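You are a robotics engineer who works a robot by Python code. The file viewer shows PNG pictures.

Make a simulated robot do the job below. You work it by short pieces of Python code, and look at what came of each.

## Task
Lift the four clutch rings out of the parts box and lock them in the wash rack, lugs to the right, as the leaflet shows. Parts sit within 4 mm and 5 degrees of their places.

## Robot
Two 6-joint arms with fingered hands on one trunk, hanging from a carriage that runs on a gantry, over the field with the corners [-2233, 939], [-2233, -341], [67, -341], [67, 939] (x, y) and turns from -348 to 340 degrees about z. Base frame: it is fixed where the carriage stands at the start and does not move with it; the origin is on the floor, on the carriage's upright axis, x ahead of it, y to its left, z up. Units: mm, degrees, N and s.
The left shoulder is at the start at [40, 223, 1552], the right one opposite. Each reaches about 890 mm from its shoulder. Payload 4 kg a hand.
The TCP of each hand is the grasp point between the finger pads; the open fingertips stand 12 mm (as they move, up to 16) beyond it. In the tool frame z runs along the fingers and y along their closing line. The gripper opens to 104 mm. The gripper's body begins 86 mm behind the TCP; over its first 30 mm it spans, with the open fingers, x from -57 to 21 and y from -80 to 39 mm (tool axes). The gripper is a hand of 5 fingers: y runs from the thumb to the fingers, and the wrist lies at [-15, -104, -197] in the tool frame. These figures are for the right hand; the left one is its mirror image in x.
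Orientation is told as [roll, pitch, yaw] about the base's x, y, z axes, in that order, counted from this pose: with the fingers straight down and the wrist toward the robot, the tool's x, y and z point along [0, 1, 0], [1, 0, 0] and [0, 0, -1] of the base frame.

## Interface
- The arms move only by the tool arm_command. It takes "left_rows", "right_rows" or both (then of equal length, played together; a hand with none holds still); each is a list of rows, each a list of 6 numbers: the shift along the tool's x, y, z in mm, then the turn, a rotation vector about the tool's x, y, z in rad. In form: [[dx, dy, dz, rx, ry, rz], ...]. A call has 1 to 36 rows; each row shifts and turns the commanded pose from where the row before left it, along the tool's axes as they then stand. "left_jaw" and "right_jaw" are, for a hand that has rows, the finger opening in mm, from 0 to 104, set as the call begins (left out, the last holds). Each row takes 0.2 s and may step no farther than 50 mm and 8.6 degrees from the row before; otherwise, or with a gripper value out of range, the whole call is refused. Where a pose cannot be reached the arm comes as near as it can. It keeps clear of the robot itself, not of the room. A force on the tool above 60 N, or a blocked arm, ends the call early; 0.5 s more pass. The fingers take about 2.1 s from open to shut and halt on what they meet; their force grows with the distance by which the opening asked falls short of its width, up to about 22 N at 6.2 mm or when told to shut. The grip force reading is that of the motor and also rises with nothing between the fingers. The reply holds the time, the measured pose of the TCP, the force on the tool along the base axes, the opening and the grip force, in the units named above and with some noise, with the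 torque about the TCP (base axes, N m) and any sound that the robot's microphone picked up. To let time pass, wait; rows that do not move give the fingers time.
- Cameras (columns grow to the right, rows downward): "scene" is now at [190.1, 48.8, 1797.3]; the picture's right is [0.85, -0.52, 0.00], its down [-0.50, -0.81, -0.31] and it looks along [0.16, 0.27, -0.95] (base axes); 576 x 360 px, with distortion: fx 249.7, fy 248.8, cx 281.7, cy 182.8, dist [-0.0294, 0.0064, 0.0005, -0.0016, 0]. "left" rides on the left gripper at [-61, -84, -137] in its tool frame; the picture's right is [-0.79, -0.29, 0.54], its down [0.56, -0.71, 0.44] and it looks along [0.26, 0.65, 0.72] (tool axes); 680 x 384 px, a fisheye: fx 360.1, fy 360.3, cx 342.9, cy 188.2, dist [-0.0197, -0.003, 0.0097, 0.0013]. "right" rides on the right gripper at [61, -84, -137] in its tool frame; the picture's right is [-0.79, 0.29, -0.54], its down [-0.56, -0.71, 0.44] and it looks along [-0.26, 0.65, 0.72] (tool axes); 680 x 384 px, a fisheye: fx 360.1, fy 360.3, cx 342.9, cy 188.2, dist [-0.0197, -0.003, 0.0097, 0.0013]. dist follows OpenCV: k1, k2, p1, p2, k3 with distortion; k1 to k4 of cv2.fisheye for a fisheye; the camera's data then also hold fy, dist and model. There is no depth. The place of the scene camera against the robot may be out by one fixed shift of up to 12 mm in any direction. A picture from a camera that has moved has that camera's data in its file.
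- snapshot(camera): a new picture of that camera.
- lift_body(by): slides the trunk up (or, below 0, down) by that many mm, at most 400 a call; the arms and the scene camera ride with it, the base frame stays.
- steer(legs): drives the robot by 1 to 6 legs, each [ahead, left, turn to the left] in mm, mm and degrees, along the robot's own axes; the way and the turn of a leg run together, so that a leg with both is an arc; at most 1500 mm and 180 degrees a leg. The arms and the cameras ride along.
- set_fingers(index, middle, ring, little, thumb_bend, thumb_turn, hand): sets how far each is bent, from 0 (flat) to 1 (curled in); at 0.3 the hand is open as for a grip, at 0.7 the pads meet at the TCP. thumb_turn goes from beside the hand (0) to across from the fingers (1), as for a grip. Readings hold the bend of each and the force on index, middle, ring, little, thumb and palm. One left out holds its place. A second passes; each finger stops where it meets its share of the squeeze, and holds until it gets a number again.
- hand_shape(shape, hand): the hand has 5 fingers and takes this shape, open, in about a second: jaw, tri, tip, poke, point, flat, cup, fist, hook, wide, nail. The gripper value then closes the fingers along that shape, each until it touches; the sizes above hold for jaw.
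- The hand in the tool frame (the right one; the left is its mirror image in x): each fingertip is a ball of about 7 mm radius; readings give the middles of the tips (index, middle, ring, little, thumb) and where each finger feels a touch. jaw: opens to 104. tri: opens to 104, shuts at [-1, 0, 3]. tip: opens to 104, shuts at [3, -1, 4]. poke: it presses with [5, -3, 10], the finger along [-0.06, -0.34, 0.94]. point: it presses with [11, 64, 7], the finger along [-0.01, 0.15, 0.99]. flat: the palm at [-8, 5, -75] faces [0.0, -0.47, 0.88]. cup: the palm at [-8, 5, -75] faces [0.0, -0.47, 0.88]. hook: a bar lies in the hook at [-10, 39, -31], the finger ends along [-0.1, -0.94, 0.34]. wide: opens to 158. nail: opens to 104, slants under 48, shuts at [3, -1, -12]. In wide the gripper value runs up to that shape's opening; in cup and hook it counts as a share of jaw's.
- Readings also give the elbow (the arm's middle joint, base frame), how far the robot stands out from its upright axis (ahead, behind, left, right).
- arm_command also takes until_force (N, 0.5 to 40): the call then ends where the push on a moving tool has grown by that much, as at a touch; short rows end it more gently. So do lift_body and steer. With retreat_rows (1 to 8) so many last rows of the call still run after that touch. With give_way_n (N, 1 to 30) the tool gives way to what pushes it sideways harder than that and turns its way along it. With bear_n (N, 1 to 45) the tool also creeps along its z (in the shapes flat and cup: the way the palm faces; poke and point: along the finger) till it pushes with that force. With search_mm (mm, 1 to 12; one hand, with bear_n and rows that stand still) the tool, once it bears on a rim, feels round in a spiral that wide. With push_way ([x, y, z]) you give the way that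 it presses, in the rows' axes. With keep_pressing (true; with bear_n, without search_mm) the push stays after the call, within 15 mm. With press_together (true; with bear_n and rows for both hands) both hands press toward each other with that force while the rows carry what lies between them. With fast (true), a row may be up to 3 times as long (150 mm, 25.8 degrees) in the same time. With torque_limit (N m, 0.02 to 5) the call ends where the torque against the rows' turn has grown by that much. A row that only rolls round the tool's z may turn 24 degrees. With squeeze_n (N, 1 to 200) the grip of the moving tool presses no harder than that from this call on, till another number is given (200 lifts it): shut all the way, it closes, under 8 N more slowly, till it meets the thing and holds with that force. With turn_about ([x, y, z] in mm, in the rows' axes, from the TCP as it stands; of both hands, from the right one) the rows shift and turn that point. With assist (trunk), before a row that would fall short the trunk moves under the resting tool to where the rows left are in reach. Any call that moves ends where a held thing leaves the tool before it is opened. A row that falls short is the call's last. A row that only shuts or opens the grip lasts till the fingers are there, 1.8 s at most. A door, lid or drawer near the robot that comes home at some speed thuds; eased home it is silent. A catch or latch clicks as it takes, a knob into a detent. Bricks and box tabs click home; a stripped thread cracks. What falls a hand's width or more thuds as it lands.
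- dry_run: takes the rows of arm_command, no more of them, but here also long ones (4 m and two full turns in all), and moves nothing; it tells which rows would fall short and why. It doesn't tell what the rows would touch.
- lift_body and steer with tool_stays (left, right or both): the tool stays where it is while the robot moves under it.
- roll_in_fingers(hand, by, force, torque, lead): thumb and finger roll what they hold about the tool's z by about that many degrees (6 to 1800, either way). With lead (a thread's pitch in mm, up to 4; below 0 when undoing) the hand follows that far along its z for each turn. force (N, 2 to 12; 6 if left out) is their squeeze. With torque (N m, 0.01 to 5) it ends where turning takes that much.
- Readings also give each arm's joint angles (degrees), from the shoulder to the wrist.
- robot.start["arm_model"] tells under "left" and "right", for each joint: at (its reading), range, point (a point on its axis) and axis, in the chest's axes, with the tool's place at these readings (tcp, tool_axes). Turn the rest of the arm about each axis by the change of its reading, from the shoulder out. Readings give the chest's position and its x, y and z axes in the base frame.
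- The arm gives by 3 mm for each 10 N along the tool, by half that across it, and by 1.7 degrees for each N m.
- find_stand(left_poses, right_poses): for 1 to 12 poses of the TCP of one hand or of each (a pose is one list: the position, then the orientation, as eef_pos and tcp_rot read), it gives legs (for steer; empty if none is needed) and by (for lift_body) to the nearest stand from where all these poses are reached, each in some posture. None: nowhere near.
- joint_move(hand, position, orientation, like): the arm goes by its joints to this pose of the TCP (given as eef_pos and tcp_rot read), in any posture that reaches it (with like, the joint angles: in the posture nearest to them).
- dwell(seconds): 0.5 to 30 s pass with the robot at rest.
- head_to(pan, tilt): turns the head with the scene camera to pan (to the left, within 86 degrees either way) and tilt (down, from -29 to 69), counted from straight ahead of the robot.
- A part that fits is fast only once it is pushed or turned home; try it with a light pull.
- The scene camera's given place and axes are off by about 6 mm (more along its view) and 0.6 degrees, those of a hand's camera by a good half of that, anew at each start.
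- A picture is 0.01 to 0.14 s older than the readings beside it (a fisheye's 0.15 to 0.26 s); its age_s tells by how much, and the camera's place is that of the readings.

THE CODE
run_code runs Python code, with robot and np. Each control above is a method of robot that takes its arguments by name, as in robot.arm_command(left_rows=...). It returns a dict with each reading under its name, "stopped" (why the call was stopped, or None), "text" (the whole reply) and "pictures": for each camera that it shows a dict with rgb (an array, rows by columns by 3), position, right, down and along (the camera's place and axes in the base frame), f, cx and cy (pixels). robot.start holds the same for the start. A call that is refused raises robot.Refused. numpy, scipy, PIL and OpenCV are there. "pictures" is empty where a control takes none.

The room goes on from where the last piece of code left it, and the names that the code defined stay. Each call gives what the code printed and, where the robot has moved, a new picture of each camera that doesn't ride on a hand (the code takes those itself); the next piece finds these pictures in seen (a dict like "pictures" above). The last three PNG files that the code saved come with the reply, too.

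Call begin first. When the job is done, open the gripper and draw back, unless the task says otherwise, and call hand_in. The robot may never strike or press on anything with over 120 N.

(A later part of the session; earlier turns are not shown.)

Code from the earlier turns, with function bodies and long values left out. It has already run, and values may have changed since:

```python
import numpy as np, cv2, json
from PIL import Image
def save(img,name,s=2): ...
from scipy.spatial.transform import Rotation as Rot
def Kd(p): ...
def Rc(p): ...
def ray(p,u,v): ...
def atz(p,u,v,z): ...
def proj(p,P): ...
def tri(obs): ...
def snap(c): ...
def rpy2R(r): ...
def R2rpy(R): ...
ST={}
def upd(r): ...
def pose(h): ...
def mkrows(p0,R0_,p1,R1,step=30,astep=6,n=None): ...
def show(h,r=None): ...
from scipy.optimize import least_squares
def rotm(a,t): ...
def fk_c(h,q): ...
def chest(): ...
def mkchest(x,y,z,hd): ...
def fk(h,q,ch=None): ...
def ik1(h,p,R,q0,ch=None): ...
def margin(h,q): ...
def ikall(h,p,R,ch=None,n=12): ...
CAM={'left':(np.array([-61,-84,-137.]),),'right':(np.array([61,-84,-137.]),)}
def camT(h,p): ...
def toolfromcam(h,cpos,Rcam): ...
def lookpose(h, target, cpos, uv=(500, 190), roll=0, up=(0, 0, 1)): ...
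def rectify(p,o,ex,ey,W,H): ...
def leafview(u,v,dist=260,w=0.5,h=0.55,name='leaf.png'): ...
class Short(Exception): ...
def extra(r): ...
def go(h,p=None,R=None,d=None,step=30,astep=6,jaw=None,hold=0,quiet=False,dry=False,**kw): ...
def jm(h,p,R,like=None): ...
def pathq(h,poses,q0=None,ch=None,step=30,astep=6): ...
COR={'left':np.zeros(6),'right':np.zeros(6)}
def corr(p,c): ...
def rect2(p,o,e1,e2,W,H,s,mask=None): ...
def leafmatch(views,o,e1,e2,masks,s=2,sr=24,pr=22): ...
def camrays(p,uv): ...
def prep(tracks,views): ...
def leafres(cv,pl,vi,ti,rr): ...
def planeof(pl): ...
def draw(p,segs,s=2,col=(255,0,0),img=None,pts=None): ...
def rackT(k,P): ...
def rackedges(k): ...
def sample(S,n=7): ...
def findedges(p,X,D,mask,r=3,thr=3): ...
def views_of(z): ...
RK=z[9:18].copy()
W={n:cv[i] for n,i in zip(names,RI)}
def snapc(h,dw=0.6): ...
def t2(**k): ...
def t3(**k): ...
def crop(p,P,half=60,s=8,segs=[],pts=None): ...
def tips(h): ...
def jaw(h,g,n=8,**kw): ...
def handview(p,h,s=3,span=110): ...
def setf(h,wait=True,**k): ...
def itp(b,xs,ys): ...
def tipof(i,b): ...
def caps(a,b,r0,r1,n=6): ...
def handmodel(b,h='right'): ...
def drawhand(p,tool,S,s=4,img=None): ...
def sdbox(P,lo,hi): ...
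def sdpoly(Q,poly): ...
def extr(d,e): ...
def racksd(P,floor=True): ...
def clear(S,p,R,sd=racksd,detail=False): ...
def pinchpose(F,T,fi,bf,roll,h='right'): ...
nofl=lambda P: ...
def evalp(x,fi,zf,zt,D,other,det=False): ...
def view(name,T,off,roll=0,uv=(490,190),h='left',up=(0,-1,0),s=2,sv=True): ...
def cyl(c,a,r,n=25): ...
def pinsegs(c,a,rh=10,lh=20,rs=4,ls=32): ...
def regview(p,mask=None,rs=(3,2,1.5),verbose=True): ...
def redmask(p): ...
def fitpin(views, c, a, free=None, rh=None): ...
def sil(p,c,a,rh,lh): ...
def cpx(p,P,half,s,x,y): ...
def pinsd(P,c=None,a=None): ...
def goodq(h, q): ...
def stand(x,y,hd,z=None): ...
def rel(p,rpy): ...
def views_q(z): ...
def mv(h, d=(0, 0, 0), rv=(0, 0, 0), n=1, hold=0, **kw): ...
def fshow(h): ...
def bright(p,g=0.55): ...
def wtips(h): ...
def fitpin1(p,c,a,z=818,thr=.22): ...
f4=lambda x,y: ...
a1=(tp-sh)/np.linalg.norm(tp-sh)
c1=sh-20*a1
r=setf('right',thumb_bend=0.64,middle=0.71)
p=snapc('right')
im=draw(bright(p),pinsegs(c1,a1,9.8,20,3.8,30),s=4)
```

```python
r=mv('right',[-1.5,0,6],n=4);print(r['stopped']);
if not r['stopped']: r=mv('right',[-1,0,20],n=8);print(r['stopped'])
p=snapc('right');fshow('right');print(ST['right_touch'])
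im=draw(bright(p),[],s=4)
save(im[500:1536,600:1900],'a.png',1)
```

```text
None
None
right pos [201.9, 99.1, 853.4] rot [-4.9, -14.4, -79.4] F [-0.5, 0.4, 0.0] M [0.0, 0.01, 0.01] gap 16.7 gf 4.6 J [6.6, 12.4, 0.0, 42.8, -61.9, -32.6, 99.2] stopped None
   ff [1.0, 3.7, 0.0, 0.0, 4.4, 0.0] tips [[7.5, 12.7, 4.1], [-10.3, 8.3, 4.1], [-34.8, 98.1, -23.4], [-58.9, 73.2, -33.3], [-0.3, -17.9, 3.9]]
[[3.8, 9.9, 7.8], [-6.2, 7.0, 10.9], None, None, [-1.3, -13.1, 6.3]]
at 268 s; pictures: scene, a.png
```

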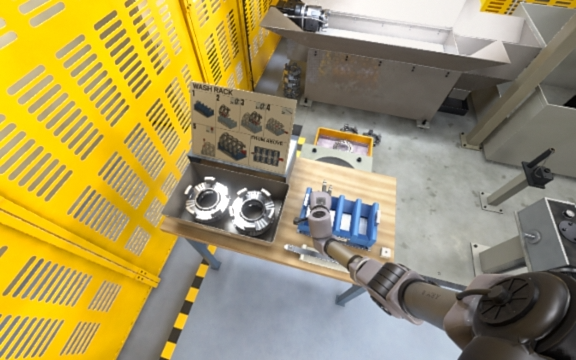

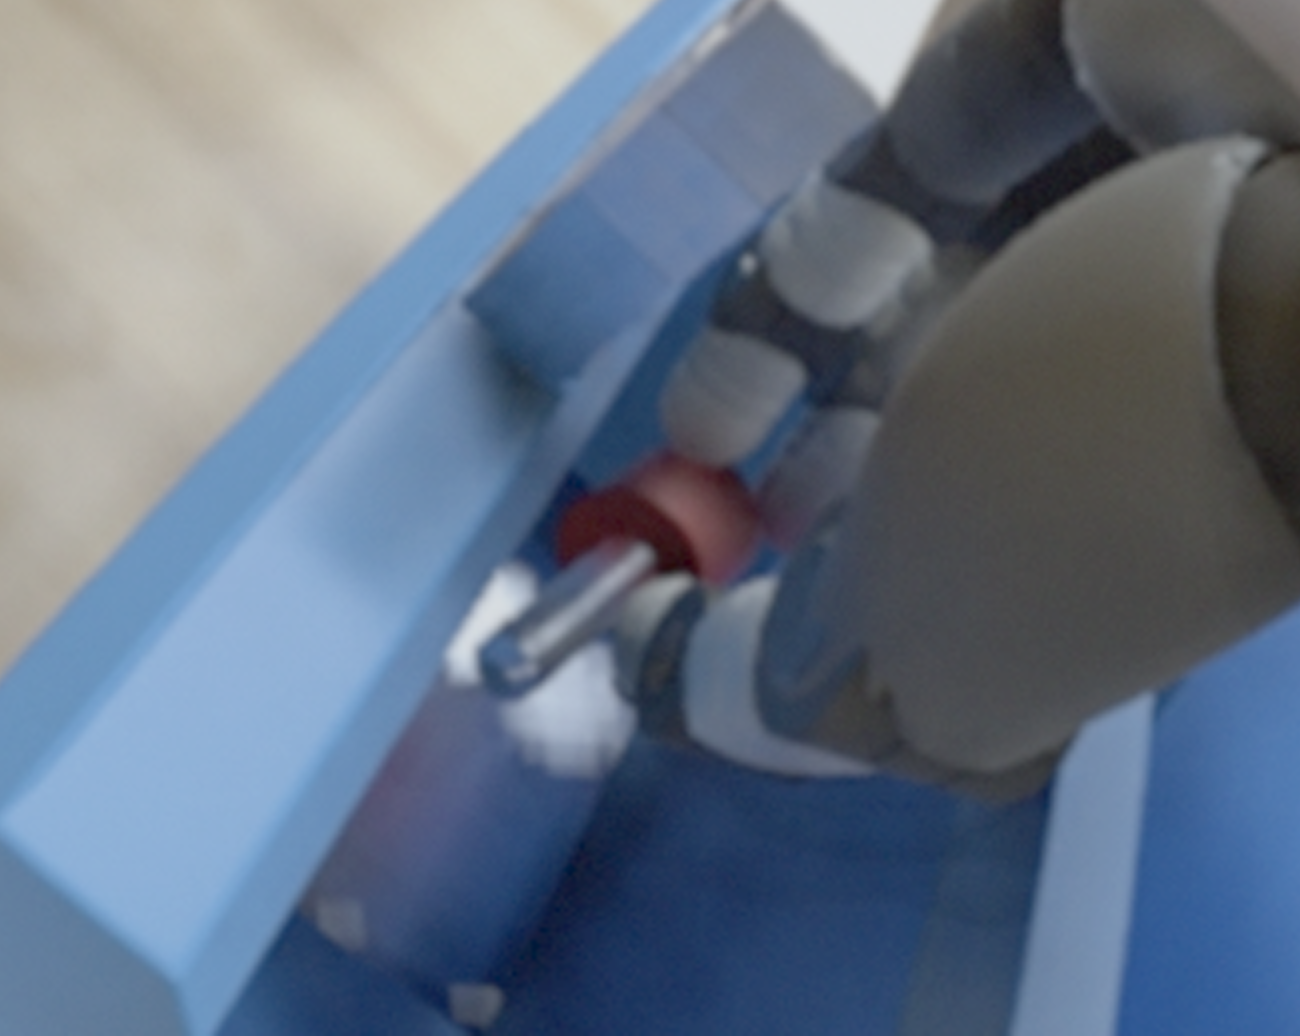

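```python
p1=p
upd(robot.dwell(seconds=2));p=snapc('right',0);fshow('right');print(ST['right_touch'])
def redc(p,thr=.3):
    m=(redmask(p)>thr)&(p['rgb'][...,0]>25);m[:, :250]=0;m[:,380:]=0;m[:200]=0;m[320:]=0;v,u=np.nonzero(m);return len(u),u.mean().round(2),v.mean().round(2)
print(redc(p1),redc(p))
p0,R0_=pose('right')
for tgt in([170,-40,830],[150,-60,830],[100,-60,830]):
    Rn=rpy2R([0,-5,-80])
    for dy,dz in((0,0),(-150,0),(-150,-60)):
        c,A=chest();ch=(c+[0,dy,dz],A);q,e=ik1('right',np.array(tgt,float),Rn,ST['right_joint angles'],ch);print(tgt,dy,dz,q.round(),round(e,1))
```

```text
right pos [201.9, 99.2, 853.4] rot [-4.9, -14.4, -79.4] F [0.5, -0.4, -0.2] M [0.04, 0.04, 0.0] gap 16.7 gf 5.0 J [6.6, 12.4, 0.0, 42.8, -61.9, -32.6, 99.2] stopped None
   ff [1.0, 3.9, 0.1, 0.0, 4.3, 0.0] tips [[7.5, 12.7, 4.1], [-10.3, 8.3, 4.1], [-34.8, 98.1, -23.4], [-59.0, 73.8, -35.5], [-0.3, -17.9, 3.9]]
[[4.1, 9.9, 8.0], [-6.5, 6.0, 11.4], None, None, [-0.9, -12.6, 5.9]]
(469, np.float64(322.99), np.float64(252.81)) (438, np.float64(323.26), np.float64(253.04))
[170, -40, 830] 0 0 [ 29.  27.   0.   2. -93.  -4. 135.] 42.1
[170, -40, 830] -150 0 [  3.  15.   0.  47. -39. -28.  84.] 0.0
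[170, -40, 830] -150 -60 [ -3.  17.   0.  68. -25. -42.  70.] 0.0
[150, -60, 830] 0 0 [  29.   32.    0.    2. -130.    1.  172.] 50.8
[150, -60, 830] -150 0 [  4.  17.   0.  44. -37. -26.  83.] 0.0
[150, -60, 830] -150 -60 [ -4.  20.   0.  67. -22. -40.  70.] 0.0
[100, -60, 830] 0 0 [ 24.  28.   0.  10. -31.  -5.  75.] 44.0
[100, -60, 830] -150 0 [ -3.  20.   0.  49. -34. -24.  84.] 0.0
[100, -60, 830] -150 -60 [-11.  24.   0.  71. -19. -38.  73.] 0.0
at 270 s; pictures: scene
```

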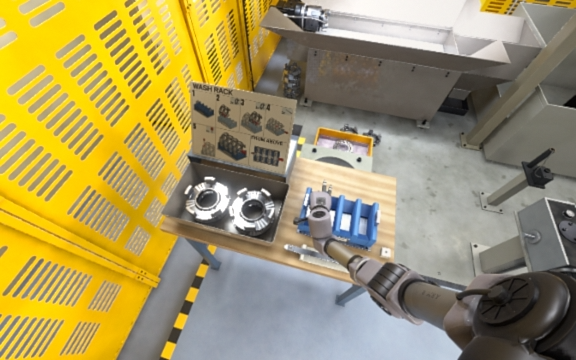

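```python
r=mv('right',[0,0,65],n=13);print(r['stopped'])
p=snapc('right');fshow('right');print(ST['right_touch'],redc(p))
def toolcam(p,h):
    # the camera in the tool frame (mean mount, corrected)
    t0={'left':np.array([-61.8,-84.5,-137.3]),'right':np.array([62.1,-84.7,-136.9])}[h];q=dict(p);q['position']=t0
    q['right'],q['down'],q['along']=CAM[h][1].T;return corr(q,COR[h])
q=toolcam(p,'right')
save(draw(bright(p),[],s=6)[1200:2000,1400:2400],'a.png',1)
```

```text
None
right pos [201.3, 98.8, 916.6] rot [-4.9, -14.4, -79.4] F [0.4, 0.7, -0.4] M [0.0, 0.01, -0.01] gap 16.7 gf 4.4 J [0.1, 12.9, 0.0, 65.5, -44.3, -43.3, 78.6] stopped None
   ff [0.9, 3.8, 0.1, 0.0, 4.3, 0.1] tips [[7.5, 12.7, 4.1], [-10.3, 8.3, 4.1], [-34.8, 98.1, -23.4], [-58.9, 75.2, -35.5], [-0.3, -17.9, 3.9]]
[[4.0, 10.2, 8.0], [-5.8, 6.8, 10.7], None, None, [-1.2, -13.5, 6.0]] (1040, np.float64(318.43), np.float64(253.24))
at 274 s; pictures: scene, a.png
```

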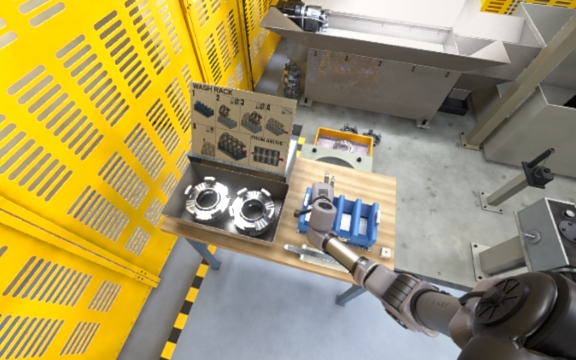

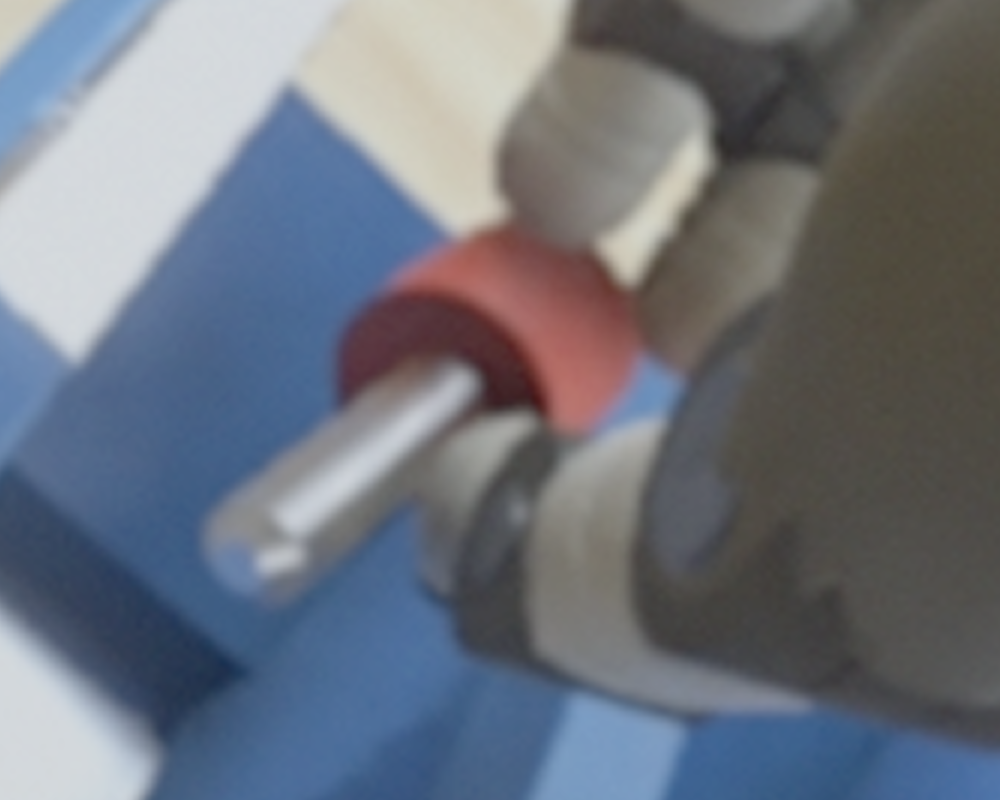

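```python
def px(L,x0,y0,s): return (np.array(L,float)+[x0,y0]+.5)/s-.5
ell=px([(338,365),(360,315),(420,292),(490,315),(540,380),(548,415)],1400,1200,6);outl=px([(440,245),(400,272),(610,275),(640,345),(620,400),(590,430)],1400,1200,6);tipx=px([(235,562)],1400,1200,6)[0]
def unp(x): a=np.array([x[3],-1,x[4]]);return x[:3],a/np.linalg.norm(a)
def f(x):
    c,a=unp(x)
    return np.r_[sdpoly(ell,proj(q,cyl(c+20*a,a,9.9,61))[:-1]),sdpoly(outl,sil(q,c+2*a,a,9.9,18)),proj(q,c+50*a)[0]-tipx]
s=least_squares(f,[0,5,12,.5,-.2],diff_step=1e-4);cp,ap=unp(s.x);print(cp,ap,np.std(s.fun))
print('axis in world',pose('right')[1]@ap, 'tip',cp+50*ap)
Rn=pose('right')[1];aw=Rn@ap;ah=aw*[1,1,0];ah/=np.linalg.norm(ah)
Rl=Rot.align_vectors([ah],[aw])[0].as_matrix()@Rn;print(R2rpy(Rl))
PL=np.array([130,-70,810.])-Rl@(cp+10*ap);print(PL,clear(handmodel([.66,.69,0,0,.62]),PL,Rl,racksd,True))
```

```text
[-2.84  8.67 19.3 ] [ 0.43 -0.83 -0.35] 0.610053781677789
axis in world [0.28 0.95 0.1 ] tip [ 18.47 -33.02   1.75]
[ -7.56 -19.29 -78.63]
[129.56 -64.43 824.85] {'index': 17.5, 'middle': 18.5, 'ring': 77.5, 'little': 87.6, 'thumb': 8.6, 'palm': 18.5, 'wrist': 14.4}
at 274 s; pictures: none, as the robot has not moved
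```

```python
r=mv('right',[0,0,25],n=6);print(r['stopped'])
x0,y0,h0=ST['robot x, y, heading'];stand(x0-40,y0-175,h0);print(ST['right_finger forces'])
Rl=rpy2R([-6,-15,-79]);PL=np.array([140,-75,810.])-Rl@(cp+10*ap);print(PL,clear(handmodel([.66,.69,0,0,.62]),PL,Rl,racksd,True))
qs,w,j=pathq('right',[(PL,Rl)]);print(qs[-1].round(),w)
r=go('right',PL+[0,0,110],Rl,step=8);r=go('right',PL+[0,0,12],Rl,step=8);print(ST['right_finger forces'])
p=snapc('right');save(bright(p)['rgb'],'a.png')
```

```text
None
[] None
[13.1, 575.5, -30.4] [13.3, 572.4, 1519.6]
left pos [509.4, 629.2, 1089.6] rot [-0.2, -0.2, -30.2] F [-0.3, 0.7, -0.8] M [0.0, 0.0, 0.01] gap 29.2 gf 0.1 J [-12.3, 9.6, 0.0, 127.1, 6.3, -77.3, 6.3] stopped None
right pos [161.0, -75.0, 941.7] rot [-4.9, -14.4, -79.4] F [-0.1, -0.1, -0.2] M [0.02, 0.0, -0.05] gap 16.6 gf 4.1 J [-1.4, 13.5, 0.0, 72.5, -40.1, -47.5, 73.6] stopped None
[0.9, 3.9, 0.0, 0.0, 4.2, 0.0]
[139.39 -70.62 825.23] {'index': 17.0, 'middle': 18.0, 'ring': 70.7, 'little': 82.1, 'thumb': 10.3, 'palm': 33.2, 'wrist': 26.4}
[  7.  13.   0.  34. -74. -30. 113.] 2.5469954571705857e-12
right pos [139.5, -71.1, 935.8] rot [-6.1, -15.0, -79.1] F [-0.7, 0.7, -0.7] M [0.01, -0.01, 0.02] gap 16.6 gf 4.6 J [-4.4, 14.4, 0.0, 73.4, -41.6, -46.8, 75.6] stopped None
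right pos [141.1, -70.1, 839.6] rot [-5.7, -15.1, -79.2] F [-0.4, 0.6, 0.5] M [-0.02, -0.01, -0.01] gap 16.4 gf 4.2 J [5.2, 13.0, 0.0, 39.7, -68.5, -31.2, 106.7] stopped None
[0.8, 3.8, 0.0, 0.1, 4.3, 0.1]
at 283 s; pictures: scene, a.png
```

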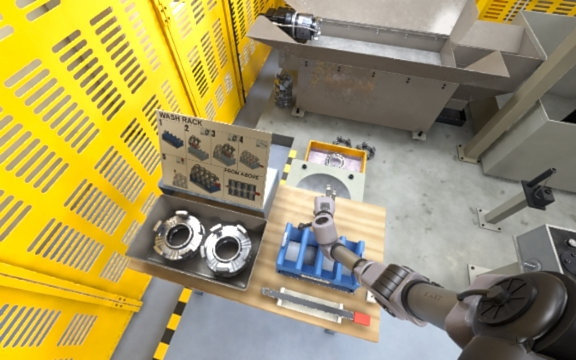

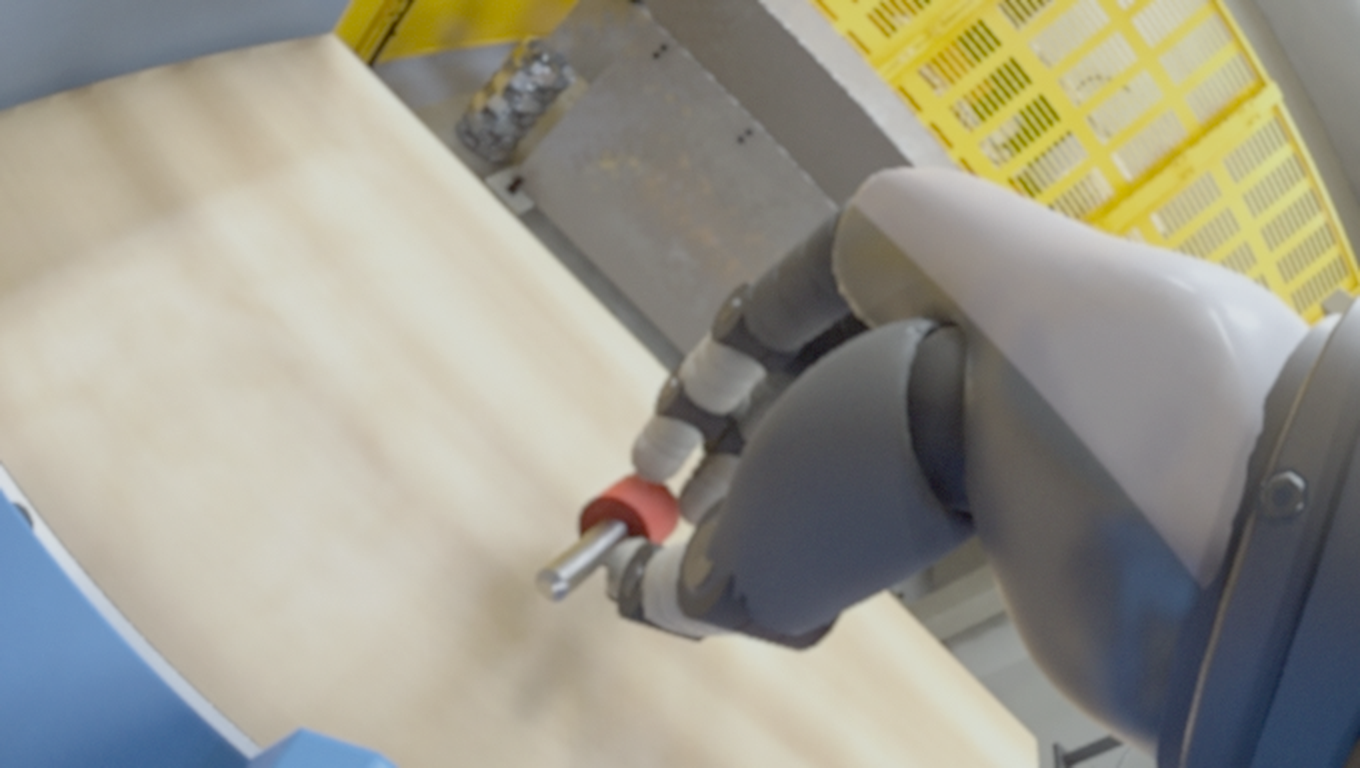

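```python
r=mv('right',[0,0,-18],n=18,until_force=2);print(r['stopped']);upd(robot.dwell(seconds=.5));fshow('right')
if r['stopped']:
    for b in(0.6,0.57,0.53):
        setf('right',thumb_bend=b);print(ST['right_finger forces'],ST['right_fingertips'][4])
    setf('right',index=0.62,middle=0.64)
p=snapc('right');save(bright(p)['rgb'],'a.png');fshow('right')
```

```text
stopped in row 15 (right hand): the force on the tool changed by as much as was asked; the commanded pose now lies on the row's line, as far along as the tool got
right pos [140.7, -70.6, 823.7] rot [-5.7, -15.0, -79.2] F [-0.9, -0.4, 1.5] M [-0.02, -0.01, -0.01] gap 16.4 gf 4.7 J [7.7, 13.2, 0.0, 32.9, -75.7, -29.3, 114.7] stopped None
   ff [1.1, 4.1, 0.0, 0.0, 4.2, 0.0] tips [[7.5, 12.7, 4.1], [-10.3, 8.3, 4.1], [-34.8, 98.1, -23.4], [-58.9, 75.2, -35.5], [-0.3, -17.9, 3.9]]
[0.0, 1.2, 0.0, 0.1, 1.2, 0.0] [-4.9, -22.7, 2.4]
[0.0, 0.0, 0.0, 0.0, 0.0, 0.0] [0.5, -28.0, 2.4]
[0.0, 0.1, 0.0, 0.0, 0.1, 0.0] [-0.9, -30.5, 3.5]
right pos [140.6, -70.5, 823.6] rot [-5.7, -15.0, -79.2] F [-0.4, 0.0, 0.4] M [-0.01, -0.02, -0.03] gap 34.2 gf 0.0 J [7.7, 13.2, 0.0, 32.9, -75.7, -29.3, 114.7] stopped None
   ff [0.0, 0.1, 0.0, 0.0, 0.0, 0.0] tips [[6.4, 18.0, 4.9], [-9.9, 14.7, 3.9], [-34.8, 98.1, -23.4], [-58.9, 75.2, -35.5], [-0.9, -30.5, 3.5]]
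at 294 s; pictures: scene, a.png
```

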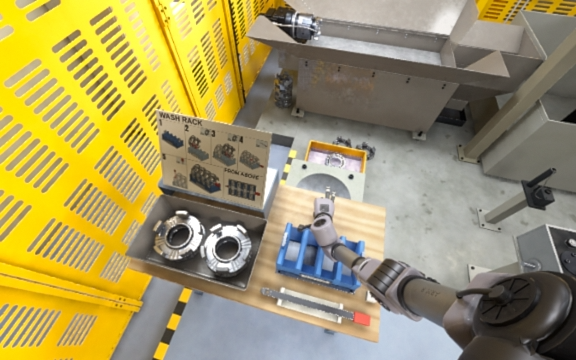

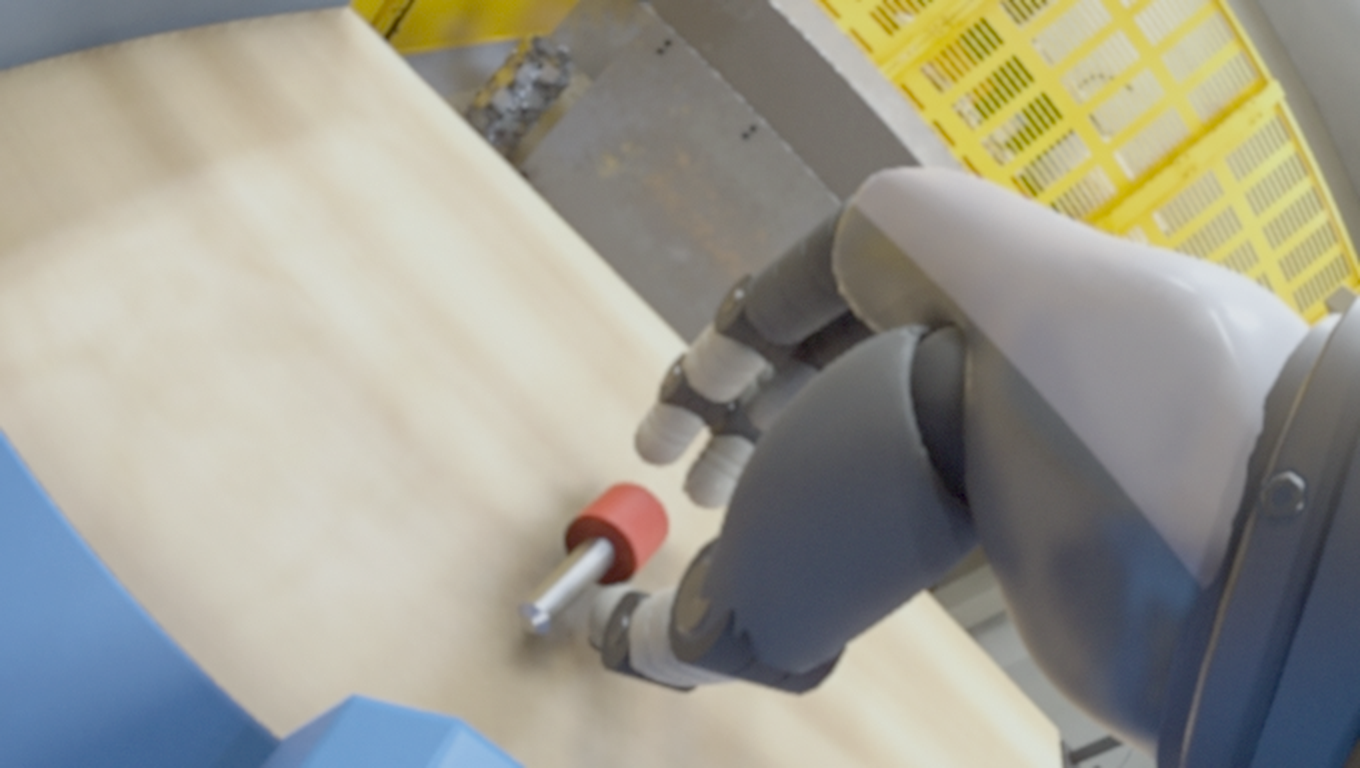

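```python
a=redc(p);upd(robot.dwell(seconds=2));b=redc(snapc('right',0));print(a,b)
mv('right',[0,0,30],n=6);mv('right',[0,0,110],n=6,squeeze_n=200)
upd(robot.hand_shape(shape='jaw',hand='right'));jaw('right',30)
p=snapc('right');save(bright(p)['rgb'],'a.png');show('right')
```

```text
(1544, np.float64(310.84), np.float64(263.38)) (1549, np.float64(310.82), np.float64(263.46))
right pos [139.1, -69.7, 962.1] rot [-5.7, -15.0, -79.2] F [-0.2, -0.1, 0.2] M [0.01, -0.03, 0.02] gap 28.5 gf 0.0 J [-5.9, 15.2, 0.0, 80.5, -37.7, -51.0, 71.3] stopped None
at 304 s; pictures: scene, a.png
```

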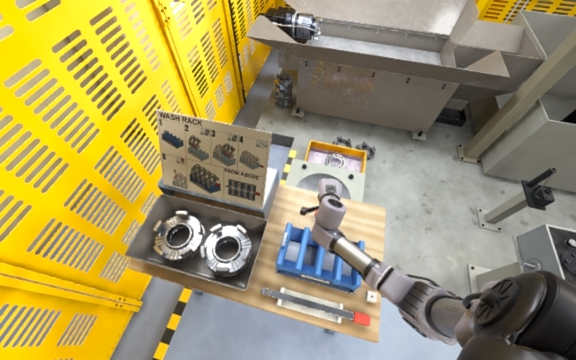

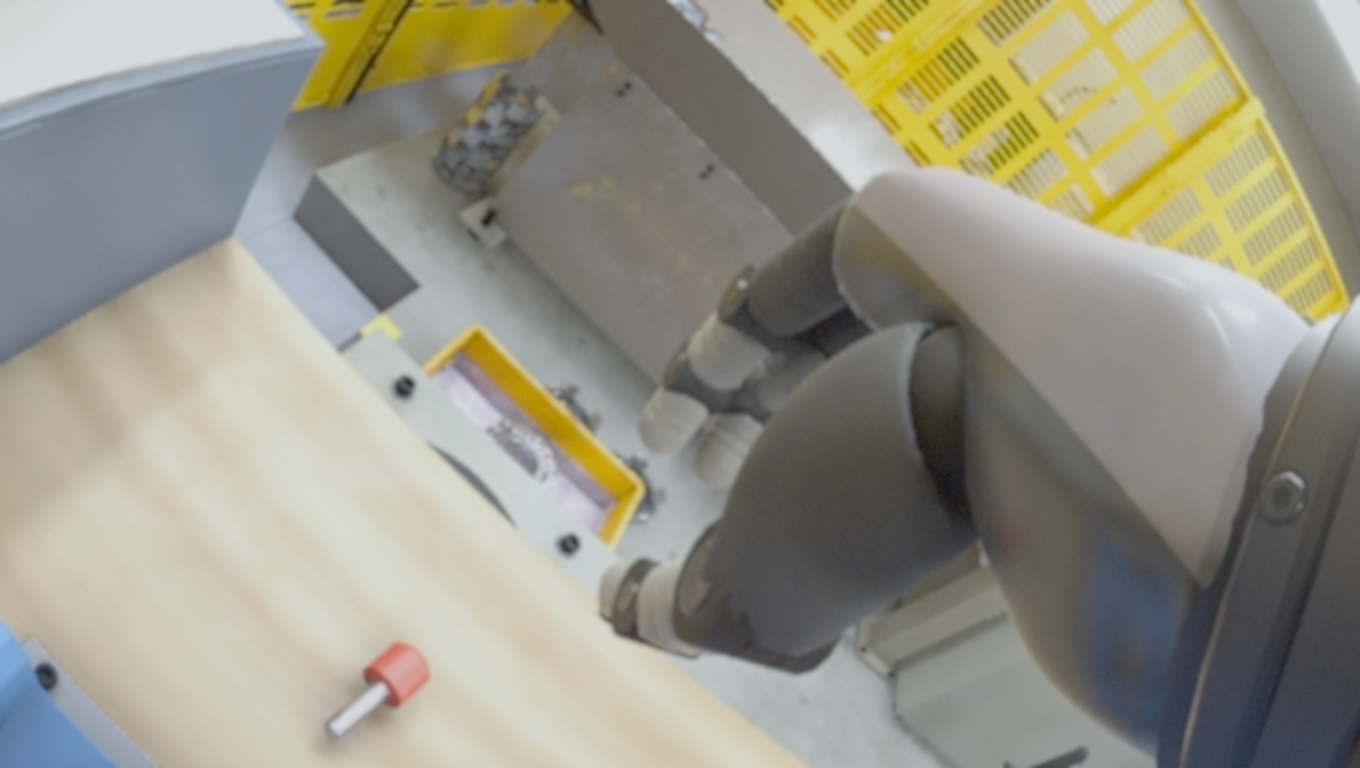

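```python
go('right',d=[0,0,100]);go('right',*rel([400,-330,-400],[0,0,0]))
stand(60,560,-80,1540)
upd(robot.head_to(pan=25,tilt=60))
view('b1',[445,175,860],[0,20,330],roll=10)
view('b2',[550,175,850],[-60,200,260],roll=10)
view('b3',[650,185,860],[-70,30,330],roll=10)
```

```text
right pos [140.4, -69.1, 1063.5] rot [-5.7, -15.0, -79.2] F [0.2, -0.4, 0.0] M [0.01, -0.02, -0.01] gap 28.5 gf 0.1 J [-7.5, 19.7, 0.0, 101.0, -27.2, -67.3, 60.1] stopped None
right pos [190.5, 85.0, 1119.9] rot [-0.1, 0.0, -30.2] F [0.0, -0.3, -0.6] M [0.0, -0.01, -0.02] gap 28.5 gf 0.0 J [-12.9, 21.8, 0.0, 130.8, 14.1, -79.1, 14.1] stopped None
[] None
[] None
[59.0, 556.5, -80.1] [58.8, 558.0, 1539.8]
left pos [425.9, 215.7, 1107.9] rot [-0.2, -0.2, -79.6] F [0.2, 0.6, 0.2] M [-0.01, -0.02, 0.02] gap 29.2 gf 0.2 J [-12.2, 9.6, 0.0, 127.1, 6.3, -77.3, 6.2] stopped None
right pos [-196.0, 107.0, 1140.2] rot [-0.1, 0.0, -80.0] F [0.1, -0.9, -0.7] M [0.01, -0.03, -0.02] gap 28.5 gf 0.1 J [-12.8, 22.0, 0.0, 130.8, 14.3, -79.2, 14.4] stopped None
left pos [512.9, 207.7, 1032.7] rot [3.0, 25.4, -64.6] F [0.2, -0.7, 0.0] M [0.02, 0.01, 0.01] gap 29.2 gf 0.1 J [5.6, 17.7, 0.0, 96.4, 12.1, -91.2, 15.2] stopped None
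left pos [592.5, 300.5, 991.5] rot [1.9, -10.3, -68.7] F [-0.1, 0.8, 0.4] M [0.01, 0.03, -0.03] gap 29.2 gf 0.0 J [-32.0, 35.4, 0.0, 98.9, -3.6, -24.0, 44.6] stopped None
left pos [681.3, 223.5, 1051.1] rot [13.9, 18.0, -61.0] F [0.7, -1.2, 0.5] M [0.05, 0.02, -0.01] gap 29.2 gf 0.0 J [7.1, 34.4, 0.0, 84.7, 17.6, -77.1, 11.2] stopped None
at 322 s; pictures: scene, b1.png, b2.png, b3.png
```

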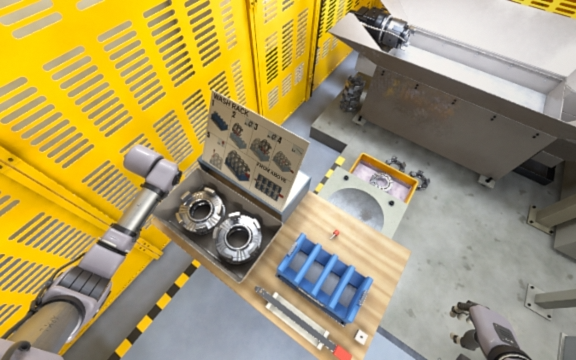

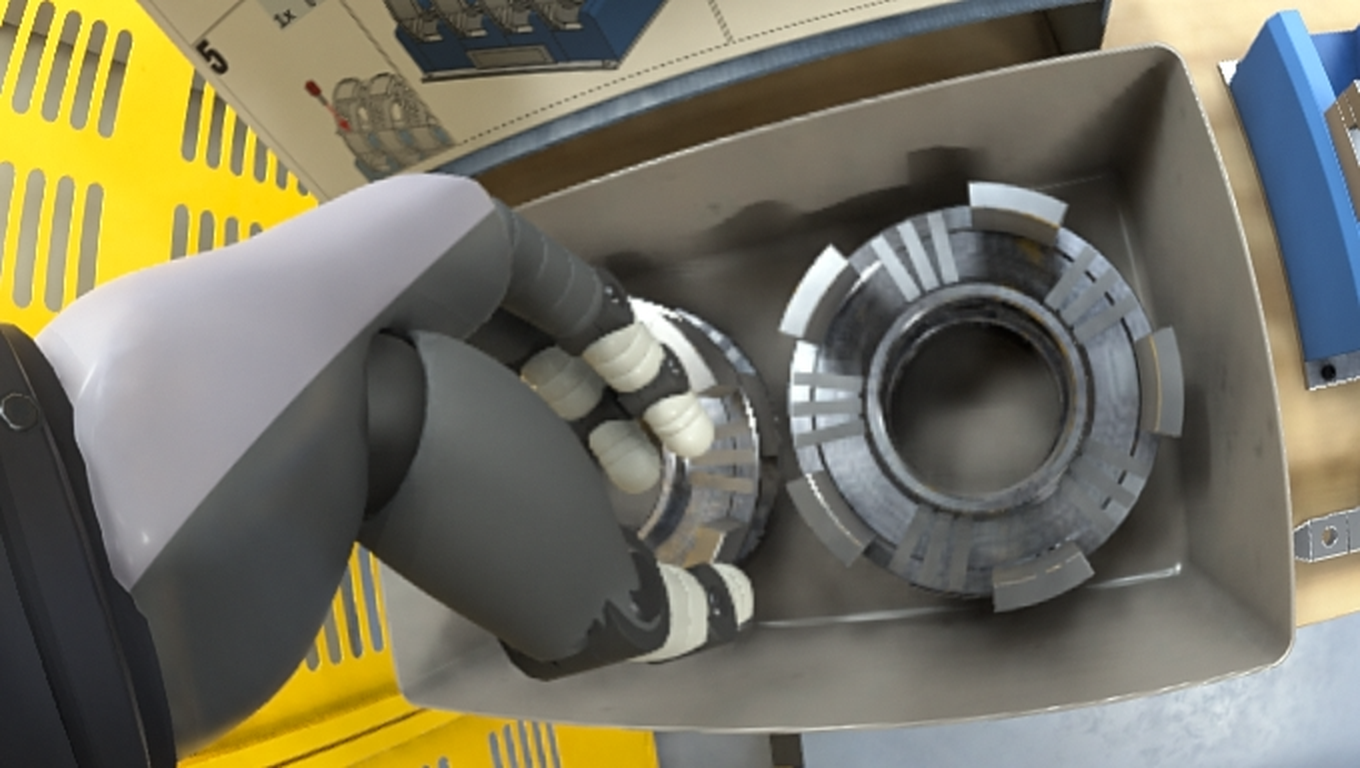

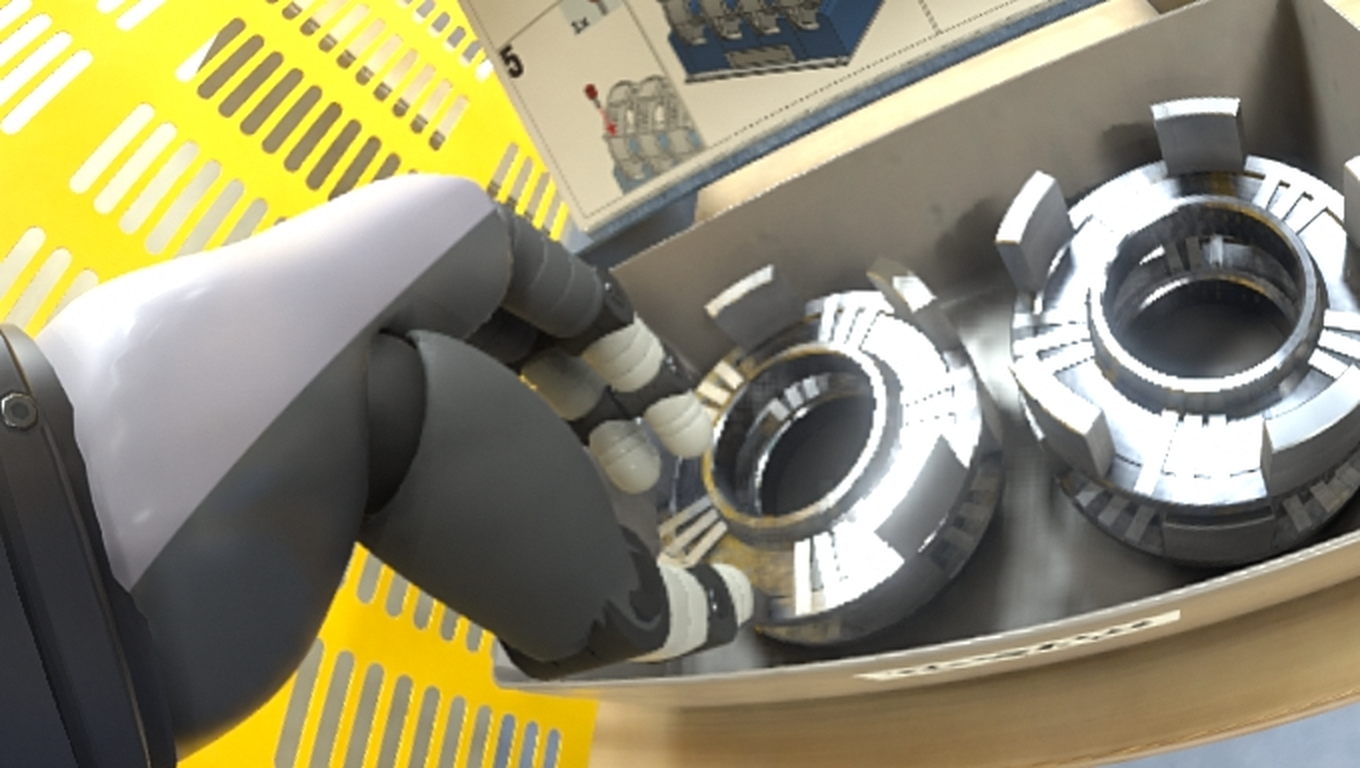

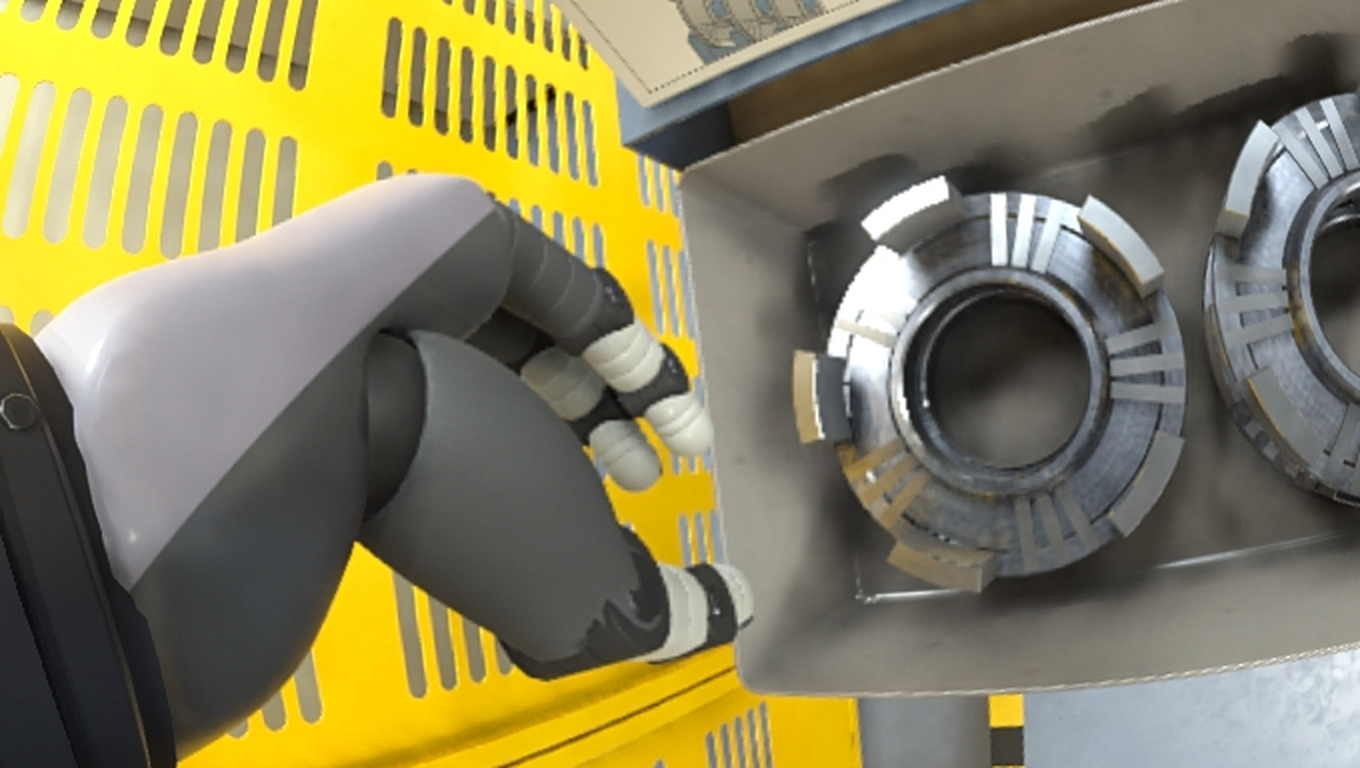

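```python
Ls=[t2(b1=(968,182),b2=(1152,104)),t2(b1=(1068,205),b2=(1240,98)),t2(b1=(970,204),b2=(1156,117)),t2(b1=(1059,227),b2=(1238,113)),
t2(b1=(832,245),b2=(1039,171),b3=(1261,121)),t2(b1=(779,329),b2=(996,240),b3=(1222,209)),t2(b1=(848,261),b2=(1055,179),b3=(1278,136)),t2(b1=(798,337),b2=(1018,243),b3=(1248,218))]
for l in Ls: print(l)
print('box',t2(b2=(612,270),b3=(680,174)),t2(b2=(497,680),b3=(745,690),b1=(403,700)))
zb=893
for n,uv in(('b1',(1175,47)),('b1',(1290,662)),('b3',(680,174)),('b3',(745,690))): print(atz(W[n],uv[0]/2,uv[1]/2,zb))
print('floor',t2(b1=(1180,568),b2=(1180,568))[0] if 0 else [atz(W[n],u/2,v/2,803).round() for n,u,v in(('b1',1180,570),('b1',1118,175),('b3',862,600),('b3',807,235))])
RG=dict(Ro=92.,Rl=83.,H=44.,Rb=41.,Rh=50.,Hh=21.,Hf=9.,w=14.)
def ringpts(g=None):
    g=g or RG;S=[];t=np.radians(np.arange(0,361,6.))
    c=lambda r,z,t=t:np.c_[r*np.cos(t),r*np.sin(t),z+0*t]
    S+=[c(g['Ro'],0),c(g['Ro'],g['Hf']),c(g['Rb'],g['Hh']),c(g['Rh'],g['Hh']),c(g['Rb'],0)]
    for k in range(5):
        a=np.radians(72*k+np.linspace(-g['w'],g['w'],7));o_=c(g['Ro'],g['H'],a);i_=c(g['Rl'],g['H'],a[::-1]);S.append(np.r_[o_,i_,o_[:1]])
    return S
def ringsegs(c,R,g=None): return [s@R.T+c for s in ringpts(g)]
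Rz=lambda a:rotm([0,0,1],np.radians(a))
```

```text
(array([427.6,  99.5, 894.9]), [[0.7, 0.1], [-0.6, 0.1]])
(array([388. , 117.3, 894.4]), [[0.6, 0.1], [-0.6, 0.1]])
(array([429.3, 108.8, 894.5]), [[0.4, 0.1], [-0.4, 0.1]])
(array([393.9, 125.7, 894. ]), [[0.9, 0.1], [-0.8, 0.2]])
(array([492. , 113.5, 893.2]), [[-0.6, 0.3], [0.1, 0.6], [0.6, -0.9]])
(array([521.5, 144.4, 891.9]), [[-0.5, 0.2], [-0.2, 0.8], [0.8, -1.0]])
(array([486.6, 121.2, 891.9]), [[-0.6, -0.1], [-0.1, 0.7], [0.8, -0.5]])
(array([512.6, 150.2, 892.1]), [[0.8, 0.9], [-0.6, 0.1], [-0.3, -0.9]])
box (array([755.5,  59.2, 909.4]), [[-4.7, 2.7], [5.1, -4.3]]) (array([760.3, 314.5, 910.6]), [[-1.2, -0.0], [0.0, -0.4], [0.9, -0.0]])
[314.37  53.89 893.  ]
[312.75 321.88 893.  ]
[773.08  52.64 893.  ]
[771.88 321.25 893.  ]
floor [array([342., 293., 803.]), array([338.,  81., 803.]), array([744., 294., 803.]), array([747.,  75., 803.])]
at 322 s; pictures: none, as the robot has not moved
```

```python
def ringsamp(g,lower=False):
    X=[];D=[]
    def arc(r,z,ang):
        a=np.radians(ang);X.append(np.c_[r*np.cos(a),r*np.sin(a),z+0*a]);D.append(np.c_[-np.sin(a),np.cos(a),0*a])
    al=np.arange(0,360,8.)
    arc(g['Rb'],g['Hh'],al);arc(g['Rh'],g['Hh'],al)
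    for k in range(5):
        a=72*k+np.linspace(-.8,.8,7)*g['w'];arc(g['Ro'],g['H'],a);arc(g['Rl'],g['H'],a)
        for sg in(-1,1):
            a=np.radians(72*k+sg*g['w']);r=g['Rl']+(g['Ro']-g['Rl'])*np.array([.3,.5,.7])
            X.append(np.c_[r*np.cos(a),r*np.sin(a),g['H']+0*r]);D.append(np.tile([np.cos(a),np.sin(a),0],(3,1)))
    return np.concatenate(X),np.concatenate(D)
pa=atz(W['b3'],(806-.5)/2,(396-.5)/2,893);pb=atz(W['b3'],(1004-.5)/2,(378-.5)/2,870);print(pa,pb,np.degrees(np.arctan2(*(pa-pb)[1::-1])))
z=np.array([443,190,849,29.5, pb[0],pb[1],849,np.degrees(np.arctan2(*(pa-pb)[1::-1]))])
ims=[draw(W[n],ringsegs(z[:3],Rz(z[3]))+ringsegs(z[4:7],Rz(z[7])),s=3)[:,900:] for n in('b1','b2','b3')]
for i,im in enumerate(ims): Image.fromarray(im).save('abc'[i]+'.png')
```

```text
[720.08 182.22 893.  ] [633.23 189.23 870.  ] -4.61460498157055
at 322 s; pictures: a.png, b.png, c.png
```

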